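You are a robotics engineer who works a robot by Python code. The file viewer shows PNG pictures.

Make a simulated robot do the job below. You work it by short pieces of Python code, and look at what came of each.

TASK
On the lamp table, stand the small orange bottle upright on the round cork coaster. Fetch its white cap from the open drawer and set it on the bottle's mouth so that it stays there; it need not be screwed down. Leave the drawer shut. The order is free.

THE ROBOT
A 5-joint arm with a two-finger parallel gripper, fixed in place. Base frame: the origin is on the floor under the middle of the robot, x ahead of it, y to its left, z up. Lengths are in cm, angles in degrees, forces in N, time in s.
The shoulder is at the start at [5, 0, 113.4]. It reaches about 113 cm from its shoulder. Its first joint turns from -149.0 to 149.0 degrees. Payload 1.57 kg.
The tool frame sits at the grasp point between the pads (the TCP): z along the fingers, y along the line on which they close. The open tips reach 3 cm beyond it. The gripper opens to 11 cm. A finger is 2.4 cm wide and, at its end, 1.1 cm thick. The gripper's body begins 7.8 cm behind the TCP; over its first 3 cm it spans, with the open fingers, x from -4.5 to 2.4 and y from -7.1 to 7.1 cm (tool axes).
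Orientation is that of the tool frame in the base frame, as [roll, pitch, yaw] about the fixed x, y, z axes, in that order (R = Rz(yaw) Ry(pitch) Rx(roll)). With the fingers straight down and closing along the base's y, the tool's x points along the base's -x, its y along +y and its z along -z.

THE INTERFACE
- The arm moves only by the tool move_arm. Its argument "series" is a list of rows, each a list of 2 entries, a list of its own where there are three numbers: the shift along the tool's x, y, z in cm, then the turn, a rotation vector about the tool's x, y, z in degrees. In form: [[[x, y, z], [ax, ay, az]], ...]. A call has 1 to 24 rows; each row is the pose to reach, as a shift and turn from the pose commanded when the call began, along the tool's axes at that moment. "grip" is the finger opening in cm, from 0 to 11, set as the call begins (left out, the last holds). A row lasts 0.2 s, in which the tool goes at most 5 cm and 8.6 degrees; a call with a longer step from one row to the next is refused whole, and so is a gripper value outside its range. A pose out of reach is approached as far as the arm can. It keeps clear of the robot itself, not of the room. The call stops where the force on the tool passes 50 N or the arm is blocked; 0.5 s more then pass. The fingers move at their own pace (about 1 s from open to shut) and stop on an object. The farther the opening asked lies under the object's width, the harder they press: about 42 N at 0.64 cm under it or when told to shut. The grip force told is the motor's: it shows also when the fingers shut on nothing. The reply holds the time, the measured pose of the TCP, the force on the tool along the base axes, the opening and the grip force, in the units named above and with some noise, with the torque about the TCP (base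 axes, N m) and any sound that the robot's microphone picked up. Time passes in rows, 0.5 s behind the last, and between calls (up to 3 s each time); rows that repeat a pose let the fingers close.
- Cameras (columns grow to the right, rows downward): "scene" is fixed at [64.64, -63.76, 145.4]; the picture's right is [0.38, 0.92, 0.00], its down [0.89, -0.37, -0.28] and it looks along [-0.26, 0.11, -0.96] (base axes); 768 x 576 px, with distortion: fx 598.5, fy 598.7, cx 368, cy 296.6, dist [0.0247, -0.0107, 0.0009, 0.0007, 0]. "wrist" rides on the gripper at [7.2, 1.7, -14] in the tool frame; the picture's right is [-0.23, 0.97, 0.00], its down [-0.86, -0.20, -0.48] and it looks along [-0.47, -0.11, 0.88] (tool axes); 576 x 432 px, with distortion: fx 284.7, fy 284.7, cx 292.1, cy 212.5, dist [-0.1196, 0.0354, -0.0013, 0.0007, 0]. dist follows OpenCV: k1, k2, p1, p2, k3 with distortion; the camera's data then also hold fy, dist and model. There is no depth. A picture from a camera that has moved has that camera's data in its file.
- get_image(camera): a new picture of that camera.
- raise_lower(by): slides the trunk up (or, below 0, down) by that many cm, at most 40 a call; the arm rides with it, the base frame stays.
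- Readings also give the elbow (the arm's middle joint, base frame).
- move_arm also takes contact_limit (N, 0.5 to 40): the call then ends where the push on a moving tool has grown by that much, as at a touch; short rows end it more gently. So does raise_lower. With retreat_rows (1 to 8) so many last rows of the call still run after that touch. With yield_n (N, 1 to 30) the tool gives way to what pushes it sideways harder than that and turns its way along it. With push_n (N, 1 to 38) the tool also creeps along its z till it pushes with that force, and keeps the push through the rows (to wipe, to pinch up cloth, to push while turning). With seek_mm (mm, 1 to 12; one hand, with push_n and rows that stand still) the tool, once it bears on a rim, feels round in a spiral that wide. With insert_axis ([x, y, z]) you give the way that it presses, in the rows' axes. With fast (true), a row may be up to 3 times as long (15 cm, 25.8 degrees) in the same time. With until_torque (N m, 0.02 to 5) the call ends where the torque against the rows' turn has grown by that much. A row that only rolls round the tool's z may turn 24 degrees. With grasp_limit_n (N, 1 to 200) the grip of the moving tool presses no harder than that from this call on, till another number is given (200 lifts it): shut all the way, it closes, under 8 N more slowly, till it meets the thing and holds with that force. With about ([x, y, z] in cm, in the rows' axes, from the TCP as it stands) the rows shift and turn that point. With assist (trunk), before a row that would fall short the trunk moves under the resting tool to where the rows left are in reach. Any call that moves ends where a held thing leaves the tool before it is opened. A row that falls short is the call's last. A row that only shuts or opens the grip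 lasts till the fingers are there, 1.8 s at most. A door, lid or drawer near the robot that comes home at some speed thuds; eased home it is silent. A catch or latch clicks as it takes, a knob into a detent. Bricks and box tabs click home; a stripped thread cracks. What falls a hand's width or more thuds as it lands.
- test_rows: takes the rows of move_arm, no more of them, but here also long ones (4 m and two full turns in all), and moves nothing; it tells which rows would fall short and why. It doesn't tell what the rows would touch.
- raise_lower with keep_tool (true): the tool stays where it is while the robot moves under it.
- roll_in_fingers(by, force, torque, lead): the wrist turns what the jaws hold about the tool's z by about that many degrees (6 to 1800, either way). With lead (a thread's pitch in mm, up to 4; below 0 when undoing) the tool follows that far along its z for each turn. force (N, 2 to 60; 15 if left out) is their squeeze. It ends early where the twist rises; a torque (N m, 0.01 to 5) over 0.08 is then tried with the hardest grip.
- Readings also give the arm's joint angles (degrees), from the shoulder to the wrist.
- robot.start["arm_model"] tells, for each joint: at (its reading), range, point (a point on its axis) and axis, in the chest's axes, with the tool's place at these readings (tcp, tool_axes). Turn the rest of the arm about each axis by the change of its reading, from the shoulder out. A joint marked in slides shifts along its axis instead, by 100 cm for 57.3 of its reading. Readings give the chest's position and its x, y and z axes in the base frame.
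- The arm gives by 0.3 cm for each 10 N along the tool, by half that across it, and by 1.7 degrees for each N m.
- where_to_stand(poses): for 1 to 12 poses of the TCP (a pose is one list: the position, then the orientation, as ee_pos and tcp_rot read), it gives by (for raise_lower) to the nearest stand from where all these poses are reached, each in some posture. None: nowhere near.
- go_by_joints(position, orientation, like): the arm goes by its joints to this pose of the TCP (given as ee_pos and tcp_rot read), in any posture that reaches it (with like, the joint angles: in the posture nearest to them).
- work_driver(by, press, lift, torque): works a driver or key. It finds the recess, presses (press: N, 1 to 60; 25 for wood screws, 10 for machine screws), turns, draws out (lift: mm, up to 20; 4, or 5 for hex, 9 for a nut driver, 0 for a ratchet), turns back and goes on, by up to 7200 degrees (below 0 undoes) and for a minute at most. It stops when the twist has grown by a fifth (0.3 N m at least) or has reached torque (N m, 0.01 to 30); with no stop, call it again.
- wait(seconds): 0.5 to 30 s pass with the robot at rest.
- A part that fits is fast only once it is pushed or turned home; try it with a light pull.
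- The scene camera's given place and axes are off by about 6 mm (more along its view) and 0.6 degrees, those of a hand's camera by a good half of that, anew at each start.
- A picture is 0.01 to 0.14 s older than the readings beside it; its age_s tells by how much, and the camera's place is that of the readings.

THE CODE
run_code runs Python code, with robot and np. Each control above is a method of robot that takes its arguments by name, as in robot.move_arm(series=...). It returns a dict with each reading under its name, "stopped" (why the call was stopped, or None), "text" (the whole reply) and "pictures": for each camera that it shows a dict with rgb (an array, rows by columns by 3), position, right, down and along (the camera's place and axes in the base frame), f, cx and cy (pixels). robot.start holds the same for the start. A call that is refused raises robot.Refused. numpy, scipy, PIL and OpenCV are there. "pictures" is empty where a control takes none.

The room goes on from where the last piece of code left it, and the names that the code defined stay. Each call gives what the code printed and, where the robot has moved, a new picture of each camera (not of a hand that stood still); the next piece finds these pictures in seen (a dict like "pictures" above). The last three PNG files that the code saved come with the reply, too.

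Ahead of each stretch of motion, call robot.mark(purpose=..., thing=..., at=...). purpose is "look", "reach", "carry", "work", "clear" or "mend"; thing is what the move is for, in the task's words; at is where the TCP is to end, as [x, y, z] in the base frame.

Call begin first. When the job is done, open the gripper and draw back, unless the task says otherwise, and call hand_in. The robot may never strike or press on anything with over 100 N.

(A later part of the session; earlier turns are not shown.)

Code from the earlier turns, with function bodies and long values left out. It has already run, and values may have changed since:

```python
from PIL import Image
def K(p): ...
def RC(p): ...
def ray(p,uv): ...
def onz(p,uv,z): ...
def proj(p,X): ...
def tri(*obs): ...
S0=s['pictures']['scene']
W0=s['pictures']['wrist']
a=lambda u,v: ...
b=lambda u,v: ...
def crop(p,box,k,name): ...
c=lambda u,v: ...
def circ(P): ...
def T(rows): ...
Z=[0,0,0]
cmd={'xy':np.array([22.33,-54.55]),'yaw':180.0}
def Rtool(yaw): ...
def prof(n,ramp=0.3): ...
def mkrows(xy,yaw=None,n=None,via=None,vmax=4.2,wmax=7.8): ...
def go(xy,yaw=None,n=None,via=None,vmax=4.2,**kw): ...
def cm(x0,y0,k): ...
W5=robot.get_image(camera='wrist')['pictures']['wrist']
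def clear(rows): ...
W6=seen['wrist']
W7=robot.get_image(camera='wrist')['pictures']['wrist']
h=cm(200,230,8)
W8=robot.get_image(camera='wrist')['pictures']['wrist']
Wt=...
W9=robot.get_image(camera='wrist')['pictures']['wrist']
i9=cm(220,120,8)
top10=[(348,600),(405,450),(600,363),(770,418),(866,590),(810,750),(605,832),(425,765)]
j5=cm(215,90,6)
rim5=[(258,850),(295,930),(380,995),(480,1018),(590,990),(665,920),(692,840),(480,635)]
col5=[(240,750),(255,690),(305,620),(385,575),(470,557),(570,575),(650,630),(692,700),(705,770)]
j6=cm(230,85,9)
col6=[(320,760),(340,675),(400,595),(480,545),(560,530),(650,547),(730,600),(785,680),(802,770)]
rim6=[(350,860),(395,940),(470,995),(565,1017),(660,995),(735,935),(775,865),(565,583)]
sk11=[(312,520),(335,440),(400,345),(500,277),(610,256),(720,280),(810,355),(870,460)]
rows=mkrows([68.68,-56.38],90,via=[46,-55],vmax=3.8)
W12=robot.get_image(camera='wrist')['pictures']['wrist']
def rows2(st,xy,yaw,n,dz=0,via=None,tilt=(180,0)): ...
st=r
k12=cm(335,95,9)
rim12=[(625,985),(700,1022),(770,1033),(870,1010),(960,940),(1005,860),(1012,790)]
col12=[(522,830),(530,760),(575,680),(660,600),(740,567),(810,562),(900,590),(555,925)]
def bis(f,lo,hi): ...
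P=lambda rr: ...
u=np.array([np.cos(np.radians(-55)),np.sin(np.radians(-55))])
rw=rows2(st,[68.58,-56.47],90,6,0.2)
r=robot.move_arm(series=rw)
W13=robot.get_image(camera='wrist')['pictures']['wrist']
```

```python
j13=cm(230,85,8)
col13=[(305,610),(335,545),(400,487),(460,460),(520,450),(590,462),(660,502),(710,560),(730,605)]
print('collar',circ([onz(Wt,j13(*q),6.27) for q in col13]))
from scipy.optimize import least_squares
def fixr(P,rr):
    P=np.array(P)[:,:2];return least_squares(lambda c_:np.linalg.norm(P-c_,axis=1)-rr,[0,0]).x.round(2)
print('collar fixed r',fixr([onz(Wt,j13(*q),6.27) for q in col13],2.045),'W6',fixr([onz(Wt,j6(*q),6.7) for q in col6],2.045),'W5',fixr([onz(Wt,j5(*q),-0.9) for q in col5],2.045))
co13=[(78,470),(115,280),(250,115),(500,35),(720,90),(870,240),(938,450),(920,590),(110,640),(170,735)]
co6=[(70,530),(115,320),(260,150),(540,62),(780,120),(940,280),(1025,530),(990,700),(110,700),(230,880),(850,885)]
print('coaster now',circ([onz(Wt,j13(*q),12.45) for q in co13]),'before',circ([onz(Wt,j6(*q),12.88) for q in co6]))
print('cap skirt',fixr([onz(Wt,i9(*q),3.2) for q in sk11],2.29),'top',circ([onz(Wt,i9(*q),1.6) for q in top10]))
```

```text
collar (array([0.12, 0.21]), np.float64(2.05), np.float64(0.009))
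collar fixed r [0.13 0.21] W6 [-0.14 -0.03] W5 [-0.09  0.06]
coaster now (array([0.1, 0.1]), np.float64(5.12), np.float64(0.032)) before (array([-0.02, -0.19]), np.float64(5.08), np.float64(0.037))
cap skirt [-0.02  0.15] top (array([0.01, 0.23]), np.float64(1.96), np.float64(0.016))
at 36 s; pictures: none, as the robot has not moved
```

```python
r=robot.raise_lower(by=-3.6,contact_limit=3);print(r['text'])
W14=robot.get_image(camera='wrist')['pictures']['wrist'];crop(W14,(230,85,355,230),8,'a.png')
```

```text
time_s: 38.8
ee_pos: [68.49, -56.65, 68.08]
tcp_rot: [-179.9, -0.1, 89.8]
force: [0.5, 0.9, 0.3]
ft_torque: [-0.02, 0.0, 0.02]
width: 4.36
grasp_force: 12.0
joint angles: [41.7, 0.0, 0.0, 19.0, 0.0, -90.2, 48.5]
elbow: [60.94, -49.94, 91.71]
trunk travel left (down, up): [-41.4, 55.6]
chest position: [0.03, -0.08, 91.86]
chest axes: [[1.0, 0.0, 0.0001], [0.0, 1.0, 0.0], [-0.0001, 0.0, 1.0]]
stopped: the force on the tool changed by as much as was asked; the commanded pose is now the measured one
at 39 s; pictures: scene, wrist, a.png
```

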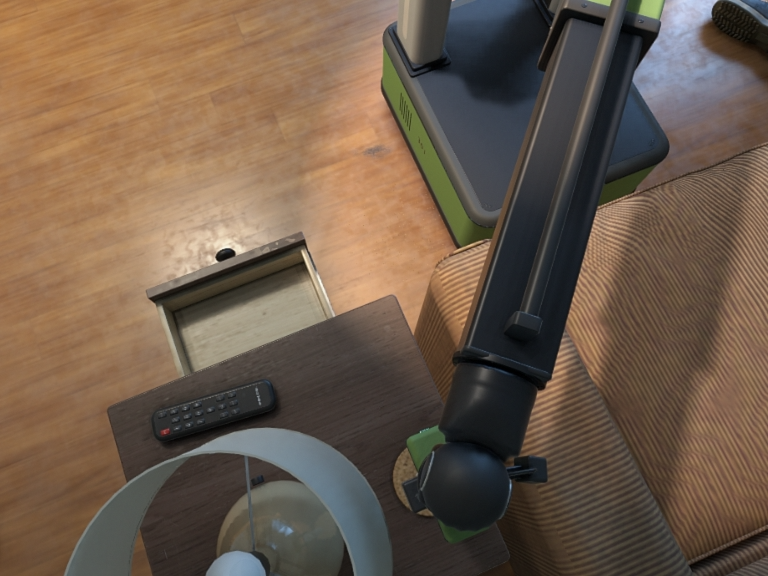

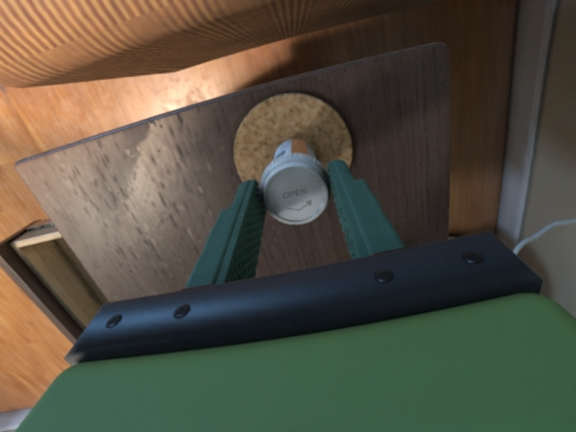

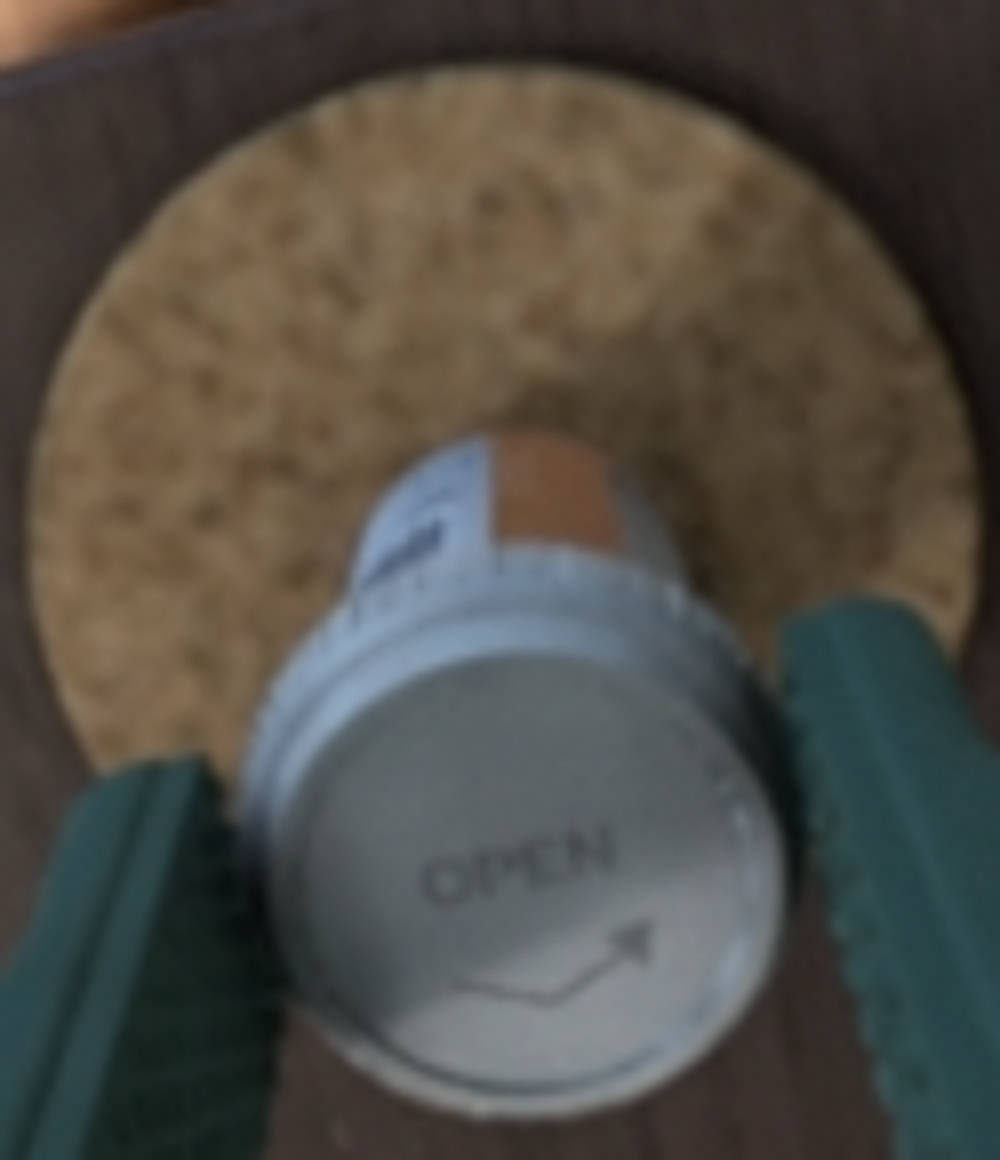

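```python
robot.mark(purpose='clear',thing='white cap',at=[68.5,-56.6,71.6])
r=robot.move_arm(series=[[Z,Z]],grip=6.5);print(r['text'])
W15=robot.get_image(camera='wrist')['pictures']['wrist'];crop(W15,(230,85,355,230),8,'a.png')
r=robot.raise_lower(by=3.5);print(r['text'])
W16=robot.get_image(camera='wrist')['pictures']['wrist'];crop(W16,(230,85,355,230),8,'b.png')
```

```text
time_s: 39.4
ee_pos: [68.47, -56.65, 68.11]
tcp_rot: [-179.9, -0.1, 89.8]
force: [0.2, 0.4, 0.1]
mean force: [-0.32, -0.21, 0.1]
ft_torque: [0.0, 0.0, 0.0]
width: 6.47
grasp_force: 0.0
joint angles: [41.7, 0.0, 0.0, 19.0, 0.0, -90.1, 48.5]
elbow: [60.77, -49.6, 92.13]
joints allow a turn about the tool's z of: [120.0, -220.0]
trunk travel left (down, up): [-41.4, 55.6]
chest position: [0.03, -0.08, 91.89]
chest axes: [[1.0, 0.0, 0.0001], [0.0, 1.0, 0.0], [-0.0001, 0.0, 1.0]]
time_s: 40.4
ee_pos: [68.46, -56.55, 71.52]
tcp_rot: [-179.9, -0.1, 89.8]
force: [0.7, 0.1, -0.3]
ft_torque: [0.02, 0.02, 0.0]
width: 6.47
grasp_force: 0.1
joint angles: [41.7, 0.0, 0.0, 19.0, -0.1, -90.1, 48.5]
elbow: [61.24, -50.16, 95.37]
trunk travel left (down, up): [-44.9, 52.1]
chest position: [0.05, 0.04, 95.32]
chest axes: [[1.0, 0.0, 0.0001], [0.0, 1.0, 0.0], [-0.0001, 0.0, 1.0]]
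at 40 s; pictures: scene, wrist, a.png, b.png
```

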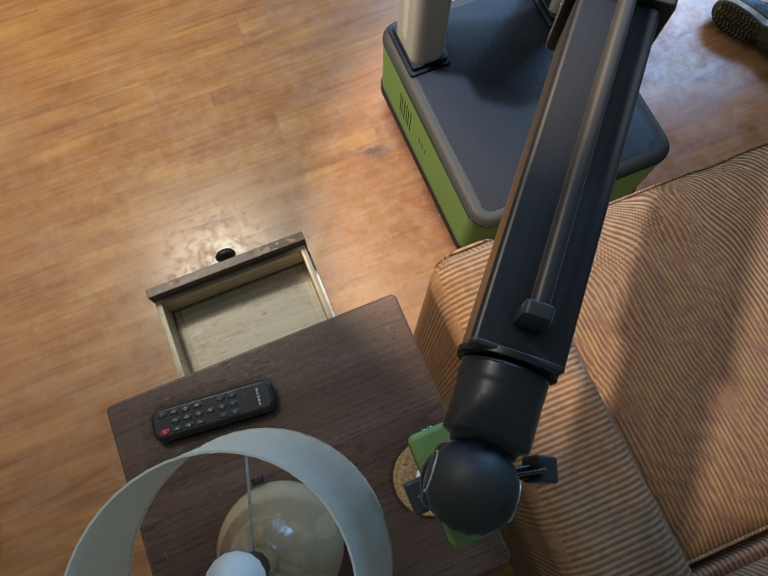

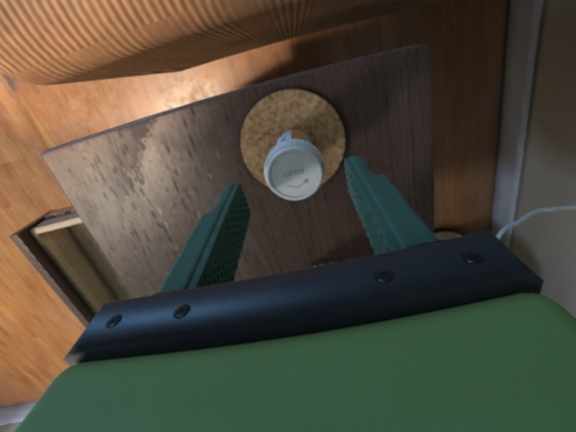

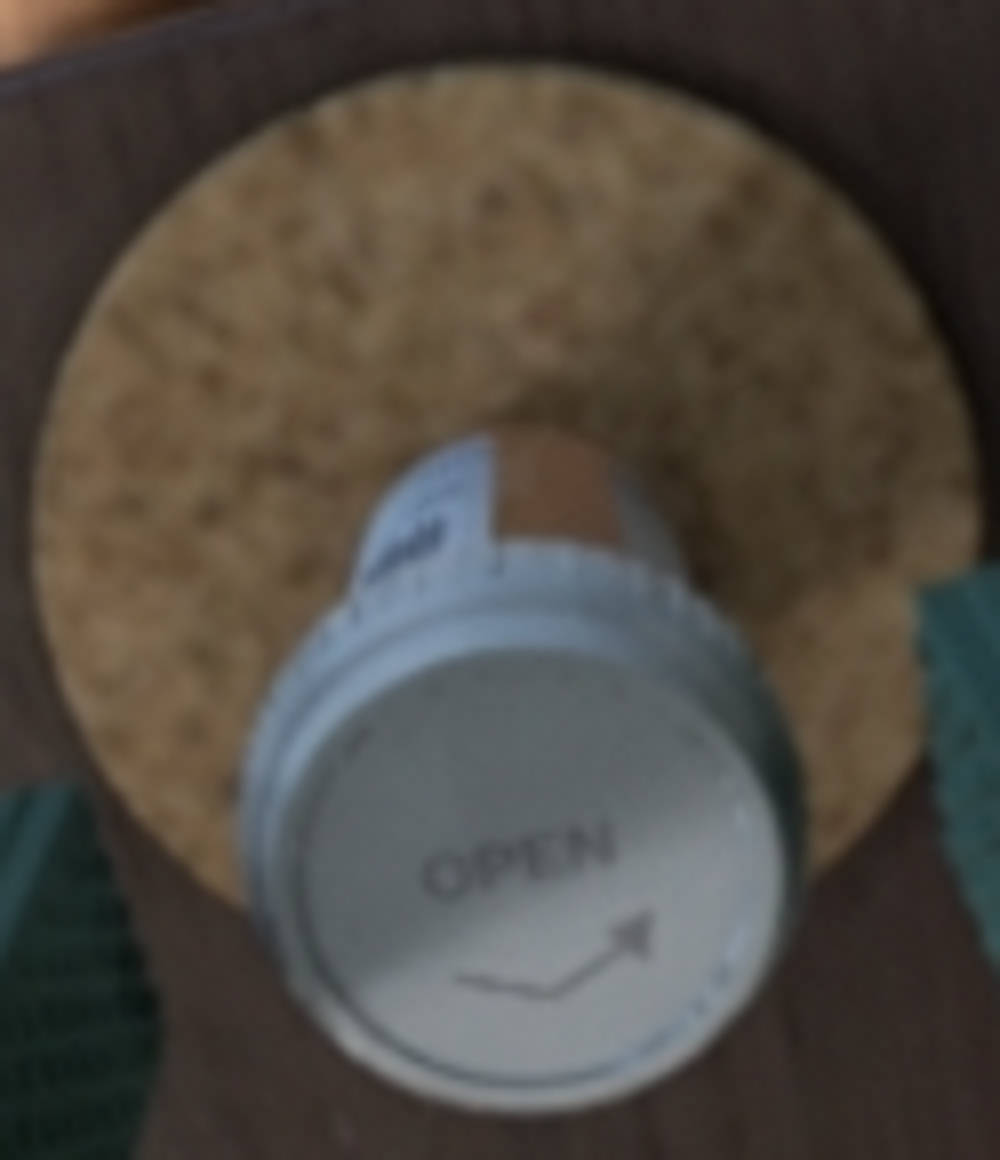

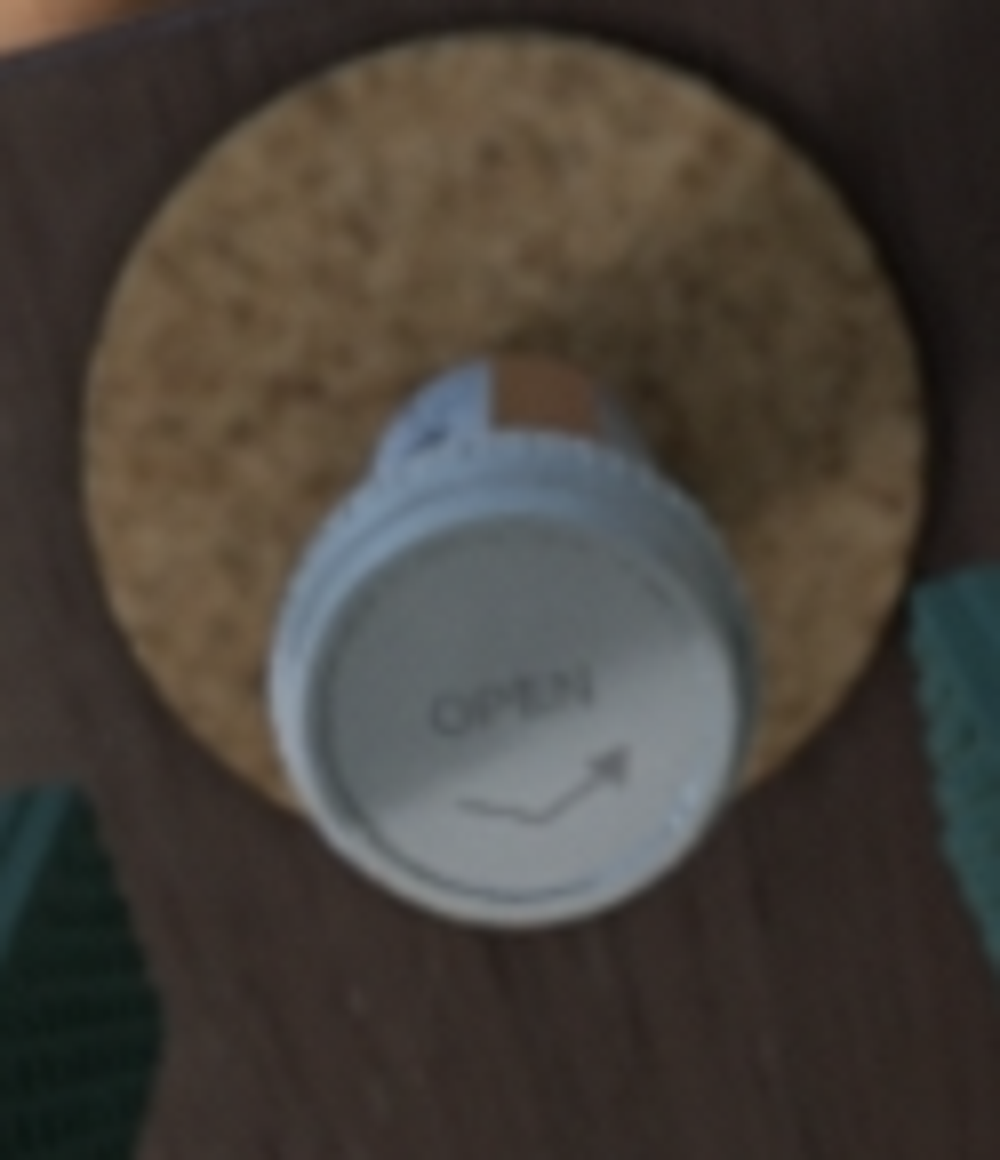

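```python
crop(W7,(215,10,285,70),14,'a.png');crop(W0,(180,122,220,162),20,'b.png')
print('knob',tri((W7,(248,33)),(W0,b(397,152)),(S0,h(205,200))))
print('stem foot',tri((W7,(254,56)),(W8,(220,47)),(W9,(201,42))))
print('neck',tri((W7,(252,47)),(W8,(217,34)),(W9,(197,27))))
for z in (50,51,52): print(z,onz(W7,(245,24),z).round(2),onz(W7,(233,37),z).round(2),onz(W7,(263.5,30),z).round(2),onz(S0,h(190,148),z).round(2),onz(W8,(178,14),z).round(2),onz(W8,(240,5),z).round(2))
st=r
for dz in (-0.3,-0.2,-0.1,0,0.1,0.2,0.3):
    print(dz,robot.test_rows(series=rows2(st,[19.3,-72.7],180,19,dz,via=[44,-56]))['text'][:60])
```

```text
knob (array([ 23.39, -72.72,  50.95]), [0.24, 0.08, 0.22])
stem foot (array([ 25.42, -72.76,  51.43]), [0.16, 0.17, 0.01])
neck (array([ 24.59, -72.89,  50.54]), [0.01, 0.13, 0.12])
50 [ 22.2  -73.07  50.  ] [ 23.09 -74.7   50.  ] [ 23.24 -71.29  50.  ] [ 21.85 -72.53  50.  ] [ 22.83 -74.79  50.  ] [ 23.33 -71.17  50.  ]
51 [ 22.33 -72.95  51.  ] [ 23.2  -74.54  51.  ] [ 23.35 -71.23  51.  ] [ 22.3  -72.44  51.  ] [ 23.05 -74.49  51.  ] [ 23.52 -71.06  51.  ]
52 [ 22.47 -72.84  52.  ] [ 23.31 -74.38  52.  ] [ 23.45 -71.17  52.  ] [ 22.75 -72.35  52.  ] [ 23.26 -74.19  52.  ] [ 23.7  -70.95  52.  ]
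-0.3 every row is in reach
-0.2 every row is in reach
-0.1 every row is in reach
0 would fall short: row 16 (row 16: the arm can't take that po
0.1 would fall short: row 14, 15, 16, 17, 18, 19 (row 14: the ar
0.2 would fall short: row 14, 15, 16, 17, 18, 19 (row 14: the ar
0.3 would fall short: row 13, 14, 15, 16, 17, 18, 19 (row 13: th
at 40 s; pictures: scene, wrist, a.png, b.png
```

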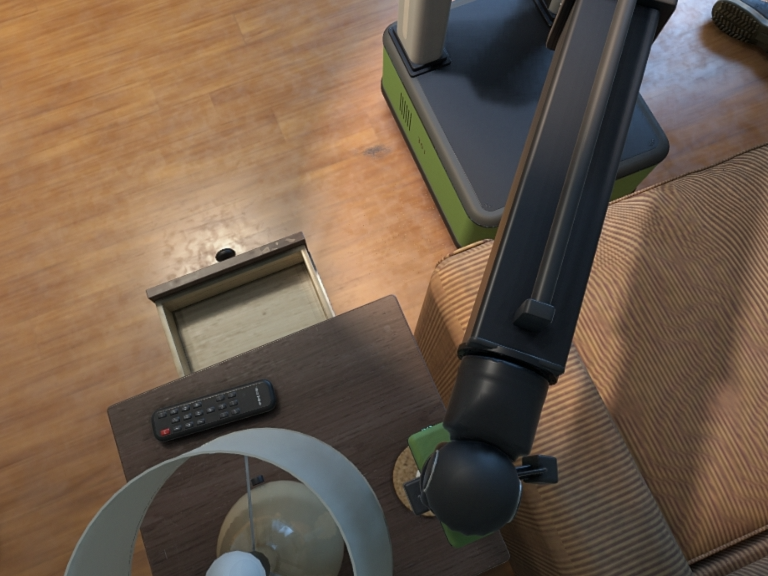

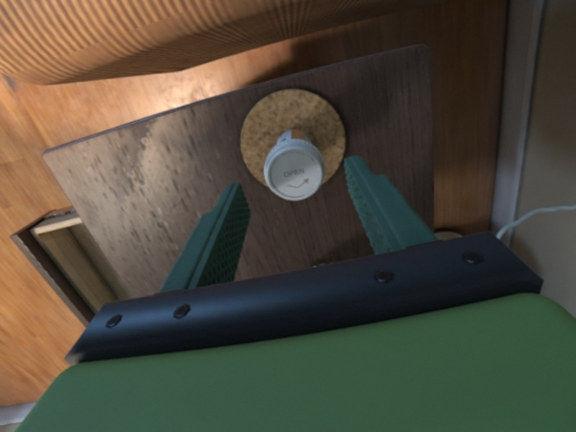

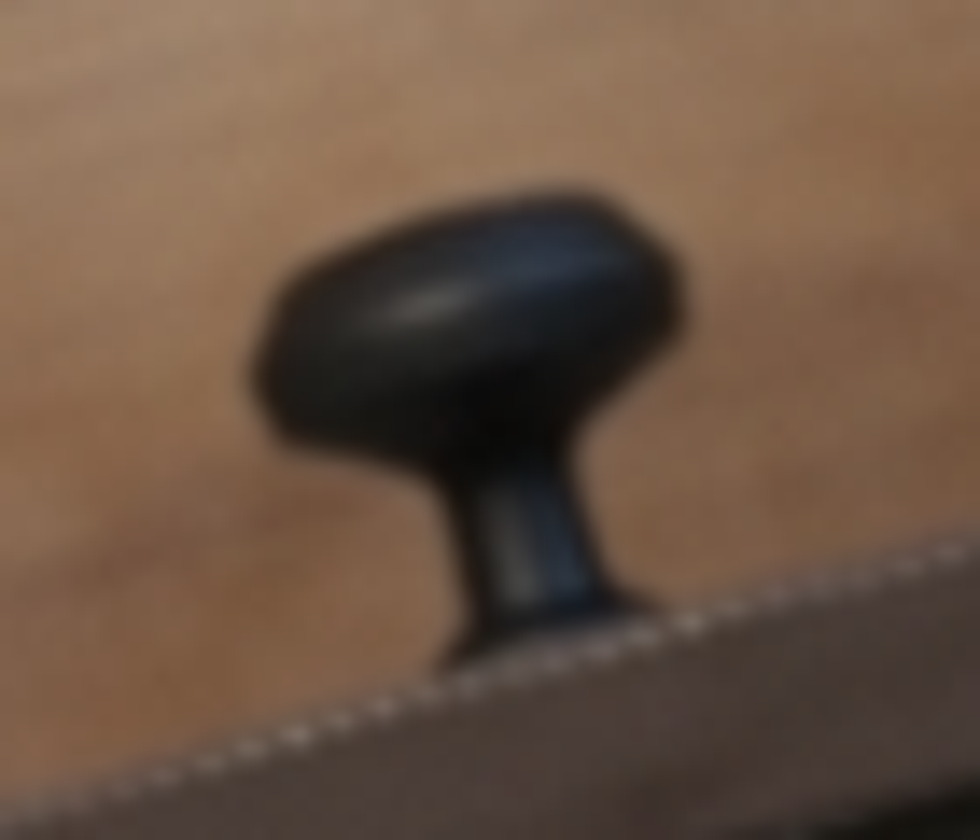

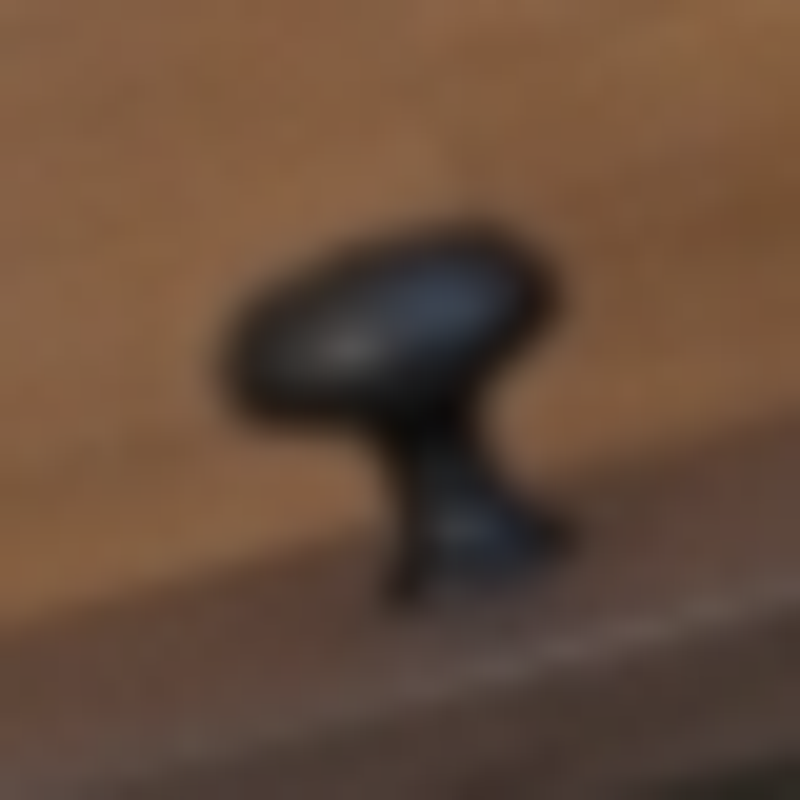

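```python
def best(st,xy,yaw,n,via=None):
    ok=[dz for dz in np.arange(-0.8,0.81,0.1) if 'every row' in robot.test_rows(series=rows2(st,xy,yaw,n,float(dz),via))['text']]
    print('dz ok',np.round(ok,1));return rows2(st,xy,yaw,n,float(np.mean(ok)),via)
rw=best(st,[19.4,-72.8],180,17,via=[44,-56])
print(max(np.linalg.norm(np.diff([q[0] for q in rw],axis=0),axis=1)),max(np.linalg.norm(np.diff([q[1] for q in rw],axis=0),axis=1)))
cmd['xy']=np.array(st['ee_pos'][:2]);cmd['yaw']=90;print(clear(rw))
robot.mark(purpose='reach',thing='drawer',at=[19.4,-72.8,52.5])
r=robot.move_arm(series=rw,grip=0.6);print(r['text'])
W17=robot.get_image(camera='wrist')['pictures']['wrist'];Image.fromarray(W17['rgb']).resize((1152,864)).save('a.png')
if r['stopped'] is None and 'out of reach' not in r['text'] and abs(r['ee_pos'][0]-19.4)<0.6:
    r=robot.raise_lower(by=round(52.5-r['ee_pos'][2],2));print(r['text'])
```

```text
dz ok [-0.3 -0.2 -0.1 -0. ]
4.126533411957307 6.773010630436072
[ 2.6  2.7  3.   3.7  4.7  6.2  8.  10.1 12.4 15.1 17.9 21.  24.1 26.9
 29.1 30.5 31. ]
time_s: 44.4
ee_pos: [19.52, -72.94, 71.62]
tcp_rot: [-179.7, 0.1, 179.9]
force: [-0.3, 0.1, -1.1]
ft_torque: [-0.05, -0.02, 0.03]
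width: 0.68
grasp_force: 0.1
joint angles: [78.7, 0.0, 0.0, 12.8, 0.0, -89.8, -78.6]
elbow: [17.34, -63.24, 95.46]
joints allow a turn about the tool's z of: [0.0, 0.0]
trunk travel left (down, up): [-44.9, 52.1]
chest position: [-0.09, -0.02, 95.31]
chest axes: [[1.0, 0.0, 0.0002], [0.0, 1.0, 0.0], [-0.0002, 0.0, 1.0]]
time_s: 47.1
ee_pos: [19.52, -72.97, 52.38]
tcp_rot: [-179.9, 0.0, 179.9]
force: [-0.2, 0.3, -0.4]
ft_torque: [0.0, 0.02, 0.0]
width: 0.68
grasp_force: 0.1
joint angles: [78.7, 0.0, 0.0, 12.8, 0.0, -90.0, -78.6]
elbow: [17.34, -62.95, 76.06]
trunk travel left (down, up): [-25.7, 71.3]
chest position: [-0.05, -0.04, 76.27]
chest axes: [[1.0, 0.0, 0.0002], [0.0, 1.0, 0.0], [-0.0002, 0.0, 1.0]]
at 47 s; pictures: scene, wrist, a.png
```

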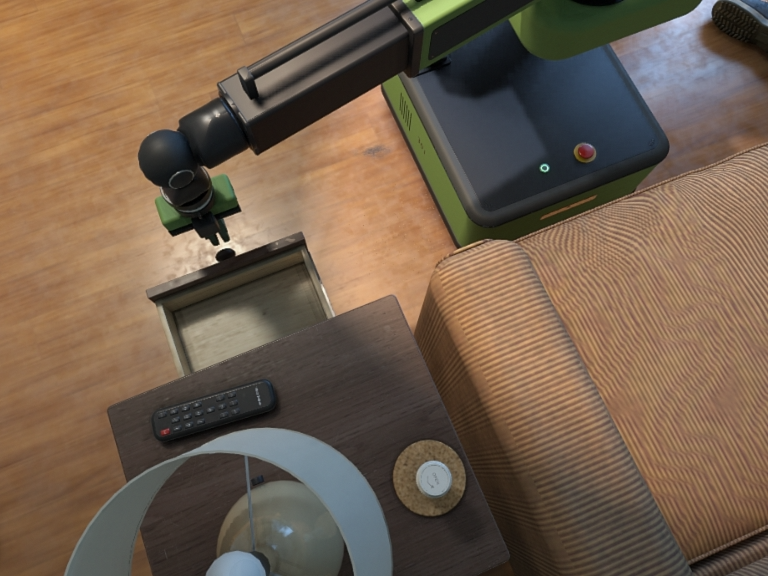

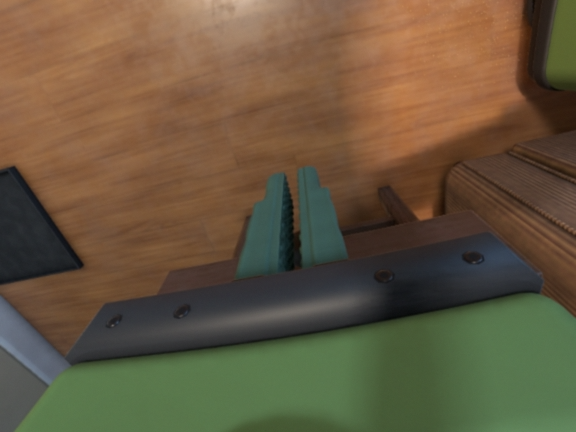

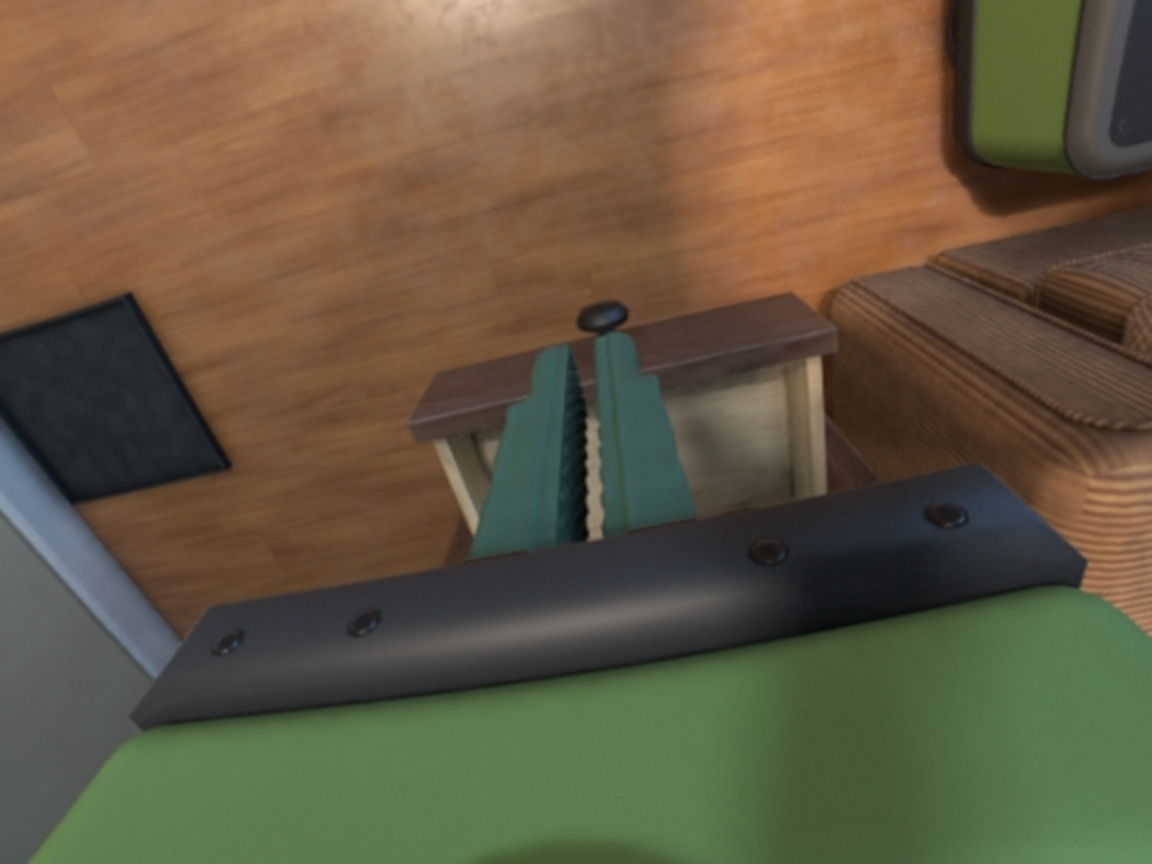

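```python
print(onz(W17,(301,158.5),51))
st=r
rw=best(st,[36.0,-72.9],180,18)
robot.mark(purpose='work',thing='drawer',at=[39.3,-72.9,52.4])
r=robot.move_arm(series=rw);print(r['text'])
```

```text
[ 23.41934947 -72.69232832  51.        ]
dz ok [-0.3 -0.2 -0.1 -0.   0.1]
time_s: 51.0
ee_pos: [35.95, -72.99, 52.4]
tcp_rot: [-179.9, -0.1, 179.9]
force: [-1.4, 1.2, -0.2]
ft_torque: [-0.03, -0.07, 0.01]
width: 0.72
grasp_force: 0.4
joint angles: [66.9, 0.0, 0.0, 15.5, -0.1, -90.0, -66.9]
elbow: [32.14, -63.54, 76.44]
joints allow a turn about the tool's z of: [240.0, -100.0]
trunk travel left (down, up): [-25.7, 71.3]
chest position: [-0.05, -0.04, 76.27]
chest axes: [[1.0, 0.0, 0.0003], [0.0, 1.0, 0.0], [-0.0003, 0.0, 1.0]]
at 51 s; pictures: scene, wrist
```

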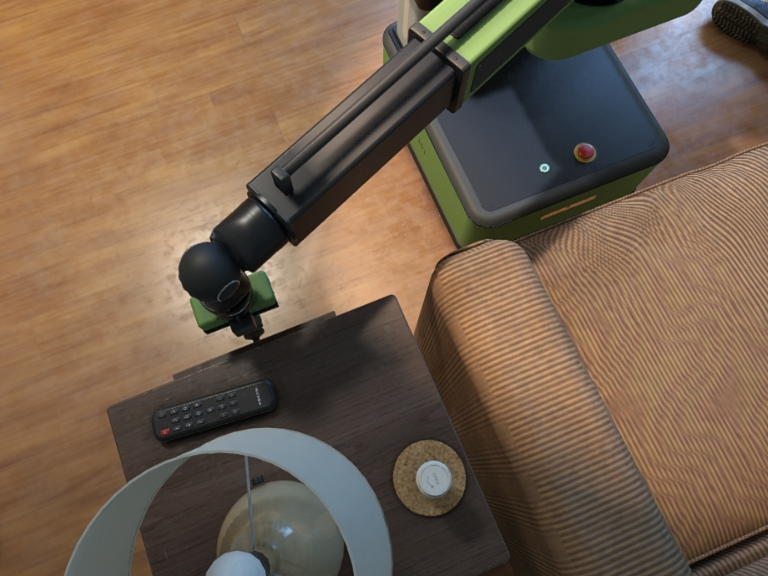

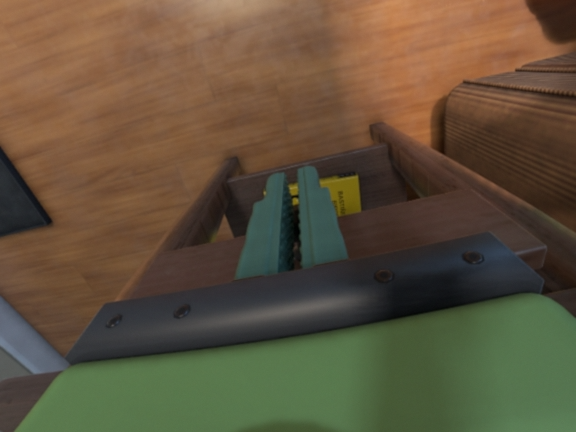

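```python
st=r
rw=best(st,[40.5,-72.95],180,13)
r=robot.move_arm(series=rw,contact_limit=8);print(r['text'])
```

```text
dz ok [-0.1 -0.   0.1  0.2  0.3]
time_s: 54.2
ee_pos: [40.59, -72.77, 52.39]
tcp_rot: [-179.9, 0.0, 179.9]
force: [0.3, 0.4, 0.3]
ft_torque: [0.02, -0.02, 0.01]
width: 0.68
grasp_force: 0.0
joint angles: [63.9, 0.0, 0.0, 16.6, 0.0, -90.0, -63.9]
elbow: [36.37, -63.97, 76.23]
joints allow a turn about the tool's z of: [230.0, -100.0]
trunk travel left (down, up): [-25.7, 71.3]
chest position: [-0.04, -0.04, 76.27]
chest axes: [[1.0, 0.0, 0.0001], [0.0, 1.0, 0.0], [-0.0001, 0.0, 1.0]]
heard: click
at 54 s; pictures: scene, wrist
```

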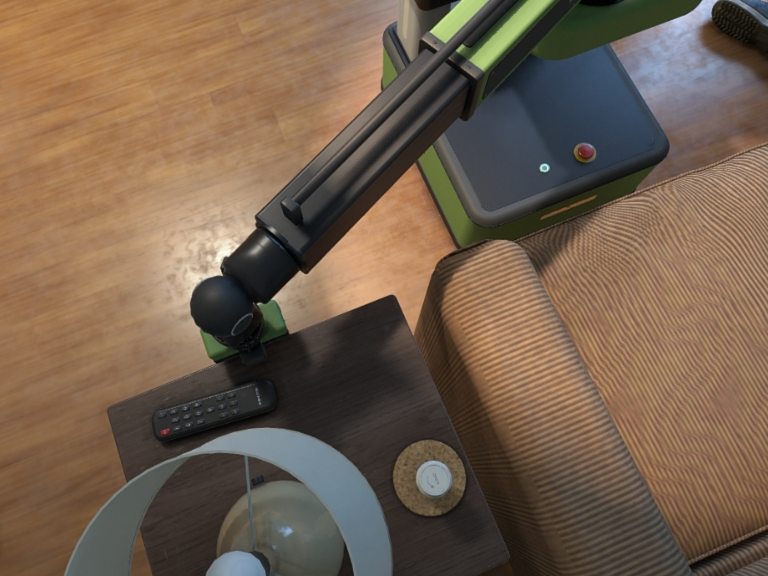

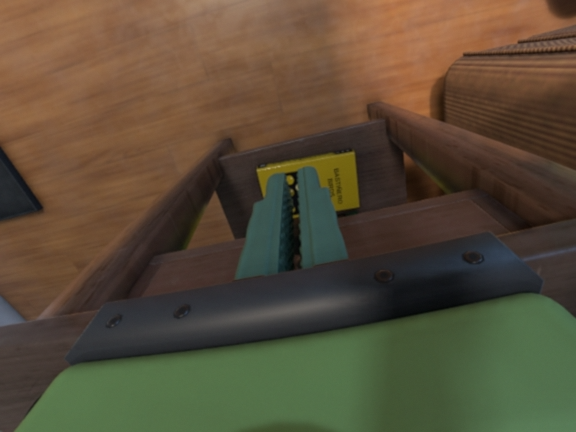

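```python
W18=robot.get_image(camera='wrist')['pictures']['wrist']
def cropg(p,box,k,name,gm=0.65):
    a_=(255*(p['rgb']/255.)**gm).astype(np.uint8);im=Image.fromarray(a_).crop(box);im.resize((im.width*k,im.height*k),Image.BICUBIC).save(name)
cropg(W18,(330,90,576,300),5,'a.png');cropg(W18,(0,130,310,370),4,'b.png')
print(W18['position'])
```

```text
[ 33.53 -71.08  66.49]
at 54 s; pictures: a.png, b.png
```

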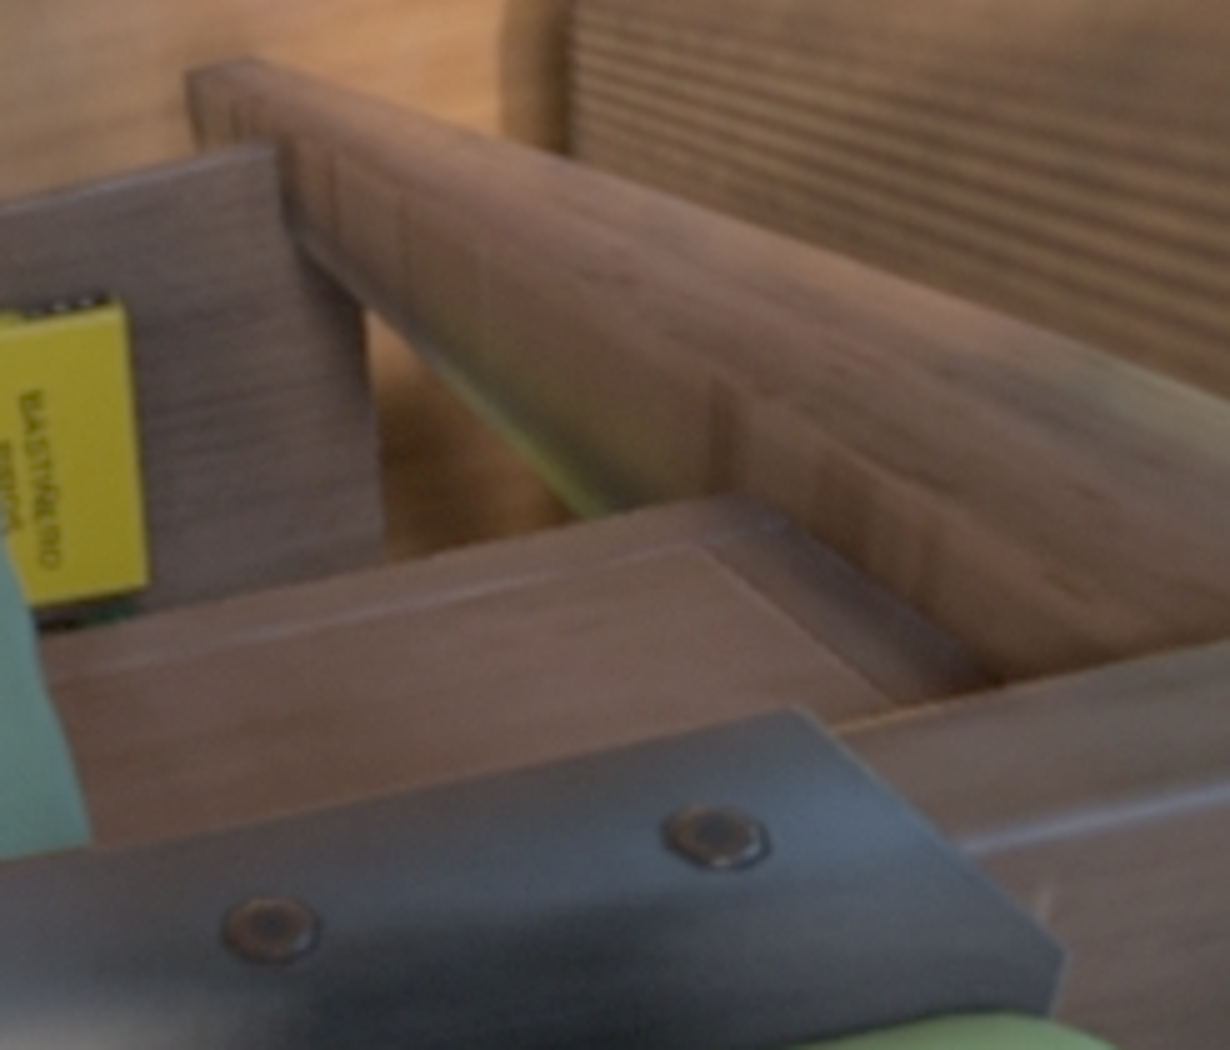

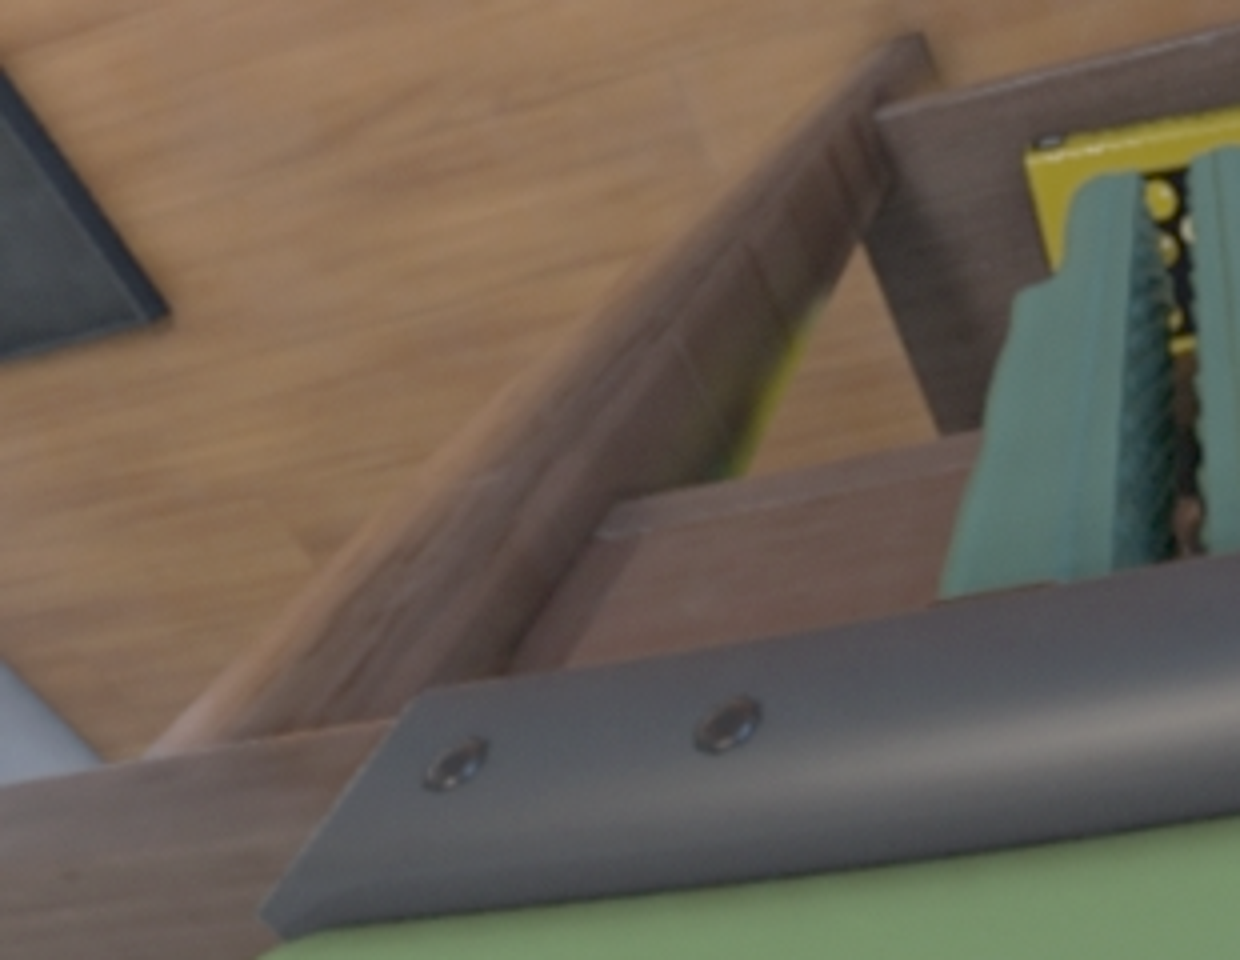

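```python
ka=cm(330,90,5);kb=cm(0,130,4)
def ony(p,uv,y):
    o,d_=ray(p,uv);return (o+d_*(y-o[1])/d_[1]).round(2)
print('open: bottom corners',ony(W17,(396.5,146.5),-59.45),ony(W17,(218,186),-85.7))
print('width check open',[ (z,onz(W17,(396.5,146.5),z).round(2),onz(W17,(218,186),z).round(2)) for z in (46,47)])
for z in (45,46,47):
    print(z,'now drawer corners',onz(W18,ka(700,545),z).round(2),onz(W18,kb(640,535),z).round(2),'| rail',onz(W18,ka(735,495),z).round(2),onz(W18,kb(622,503),z).round(2))
print('leg foot',onz(W18,ka(190,72),0).round(1),onz(W18,kb(920,35),0).round(1))
print('table edge',onz(W18,ka(1100,810),57.8).round(2))
```

```text
open: bottom corners [ 25.95 -59.45  46.93] [ 25.93 -85.7   47.13]
width check open [(46, array([ 26.27, -59.17,  46.  ]), array([ 26.33, -86.13,  46.  ])), (47, array([ 25.92, -59.47,  47.  ]), array([ 25.98, -85.75,  47.  ]))]
45 now drawer corners [ 47.15 -58.35  45.  ] [ 47.53 -87.81  45.  ] | rail [ 46.3  -57.78  45.  ] [ 46.52 -87.8   45.  ]
46 now drawer corners [ 46.52 -58.95  46.  ] [ 46.87 -87.03  46.  ] | rail [ 45.71 -58.4   46.  ] [ 45.92 -87.02  46.  ]
47 now drawer corners [ 45.89 -59.54  47.  ] [ 46.22 -86.25  47.  ] | rail [ 45.12 -59.02  47.  ] [ 45.31 -86.24  47.  ]
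leg foot [ 45.7 -56.6   0. ] [ 46.1 -89.2   0. ]
table edge [ 42.38 -62.25  57.8 ]
at 54 s; pictures: none, as the robot has not moved
```

```python
st=r
rw=best(st,[26.0,-70.0],180,8)
robot.mark(purpose='clear',thing='drawer',at=[26.0,-70.0,52.4])
r=robot.move_arm(series=rw,grip=9.0);print(r['text'])
W19=robot.get_image(camera='wrist')['pictures']['wrist'];cropg(W19,(100,140,520,320),3,'a.png')
S19=robot.get_image(camera='scene')['pictures']['scene'];cropg(S19,(380,425,480,525),10,'b.png',0.9)
Image.fromarray(np.clip(np.abs(S19['rgb'].astype(int)-S0['rgb'].astype(int))*3,0,255).astype(np.uint8)).save('c.png')
```

```text
dz ok [-0.1 -0.   0.1  0.2]
time_s: 56.5
ee_pos: [26.0, -70.08, 52.42]
tcp_rot: [180.0, 0.2, -179.8]
force: [-0.2, -0.1, 0.3]
ft_torque: [-0.03, -0.02, -0.01]
width: 9.03
grasp_force: 0.1
joint angles: [73.3, 0.0, 0.0, 12.1, 0.0, -89.9, -73.5]
elbow: [23.09, -60.72, 75.96]
joints allow a turn about the tool's z of: [240.0, -90.0]
trunk travel left (down, up): [-25.7, 71.3]
chest position: [-0.04, -0.04, 76.27]
chest axes: [[1.0, 0.0, 0.0002], [0.0, 1.0, 0.0], [-0.0002, 0.0, 1.0]]
at 56 s; pictures: scene, wrist, a.png, b.png, c.png
```

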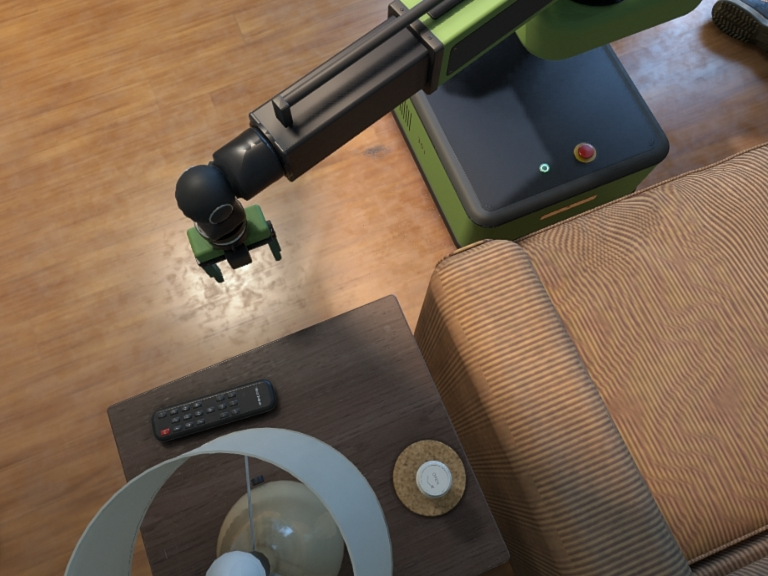

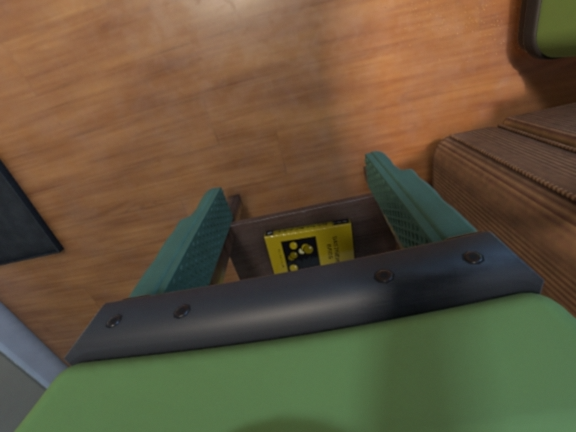

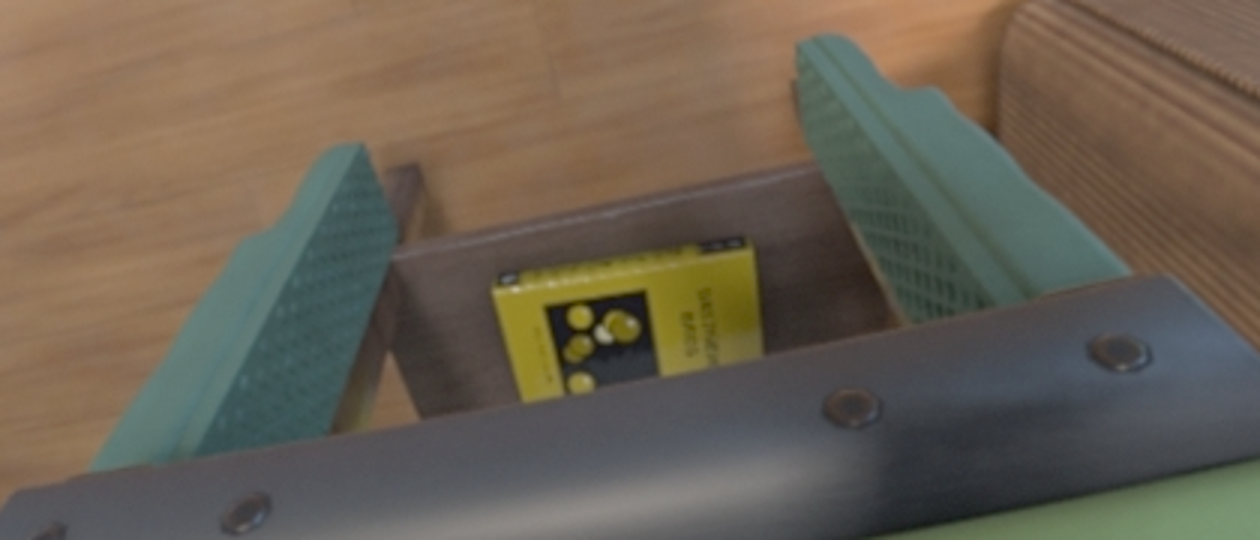

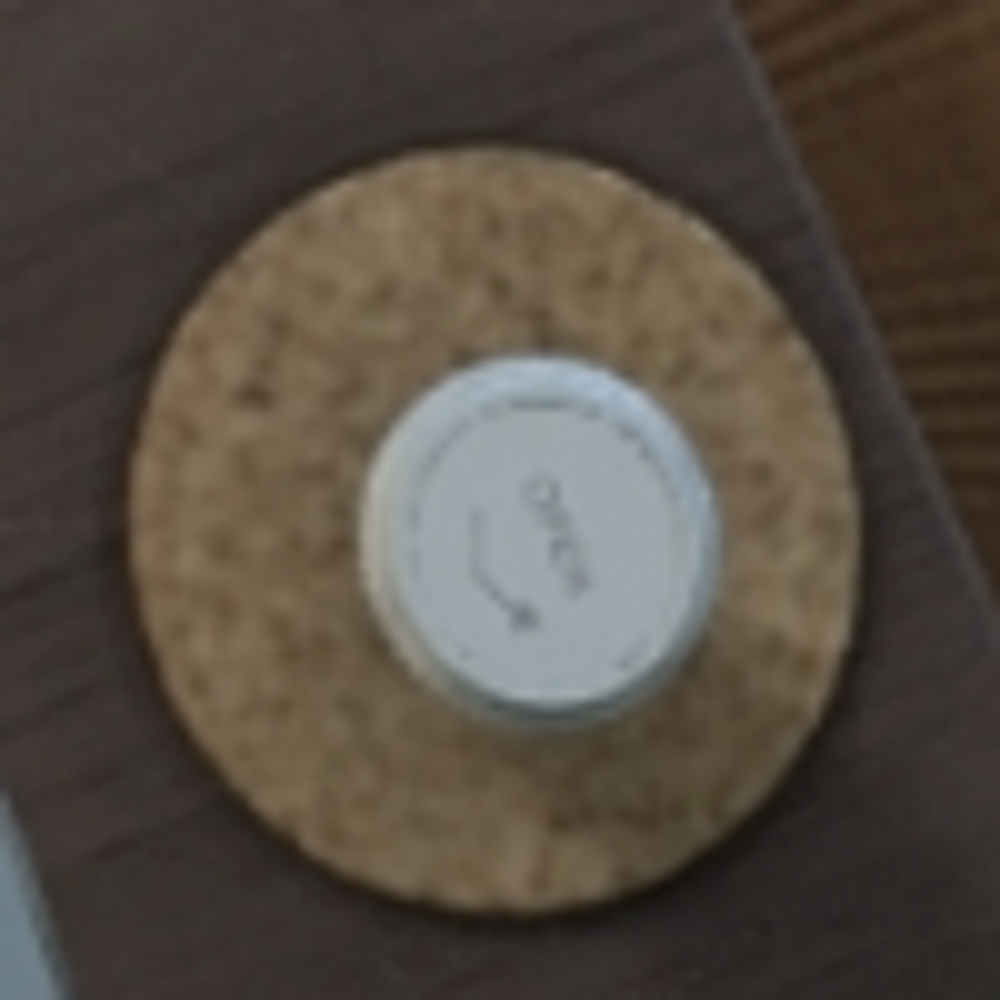

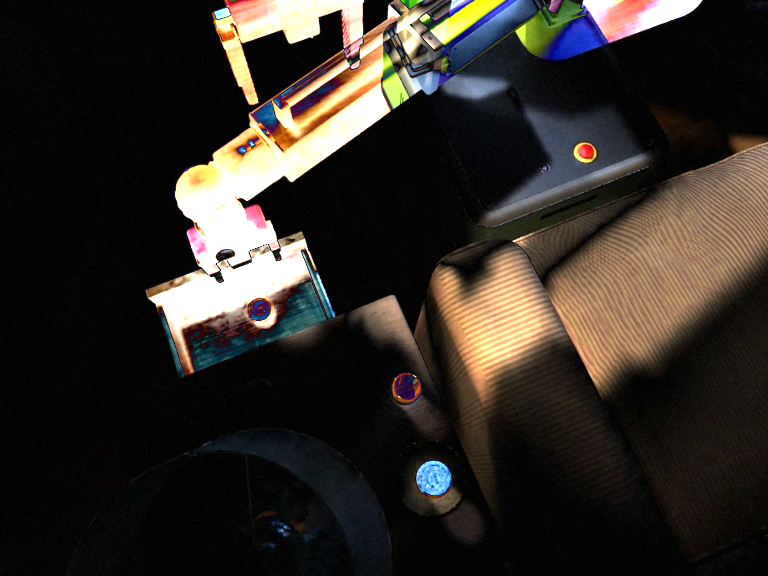

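Request:
hand_in()

```text
Handed in.
```

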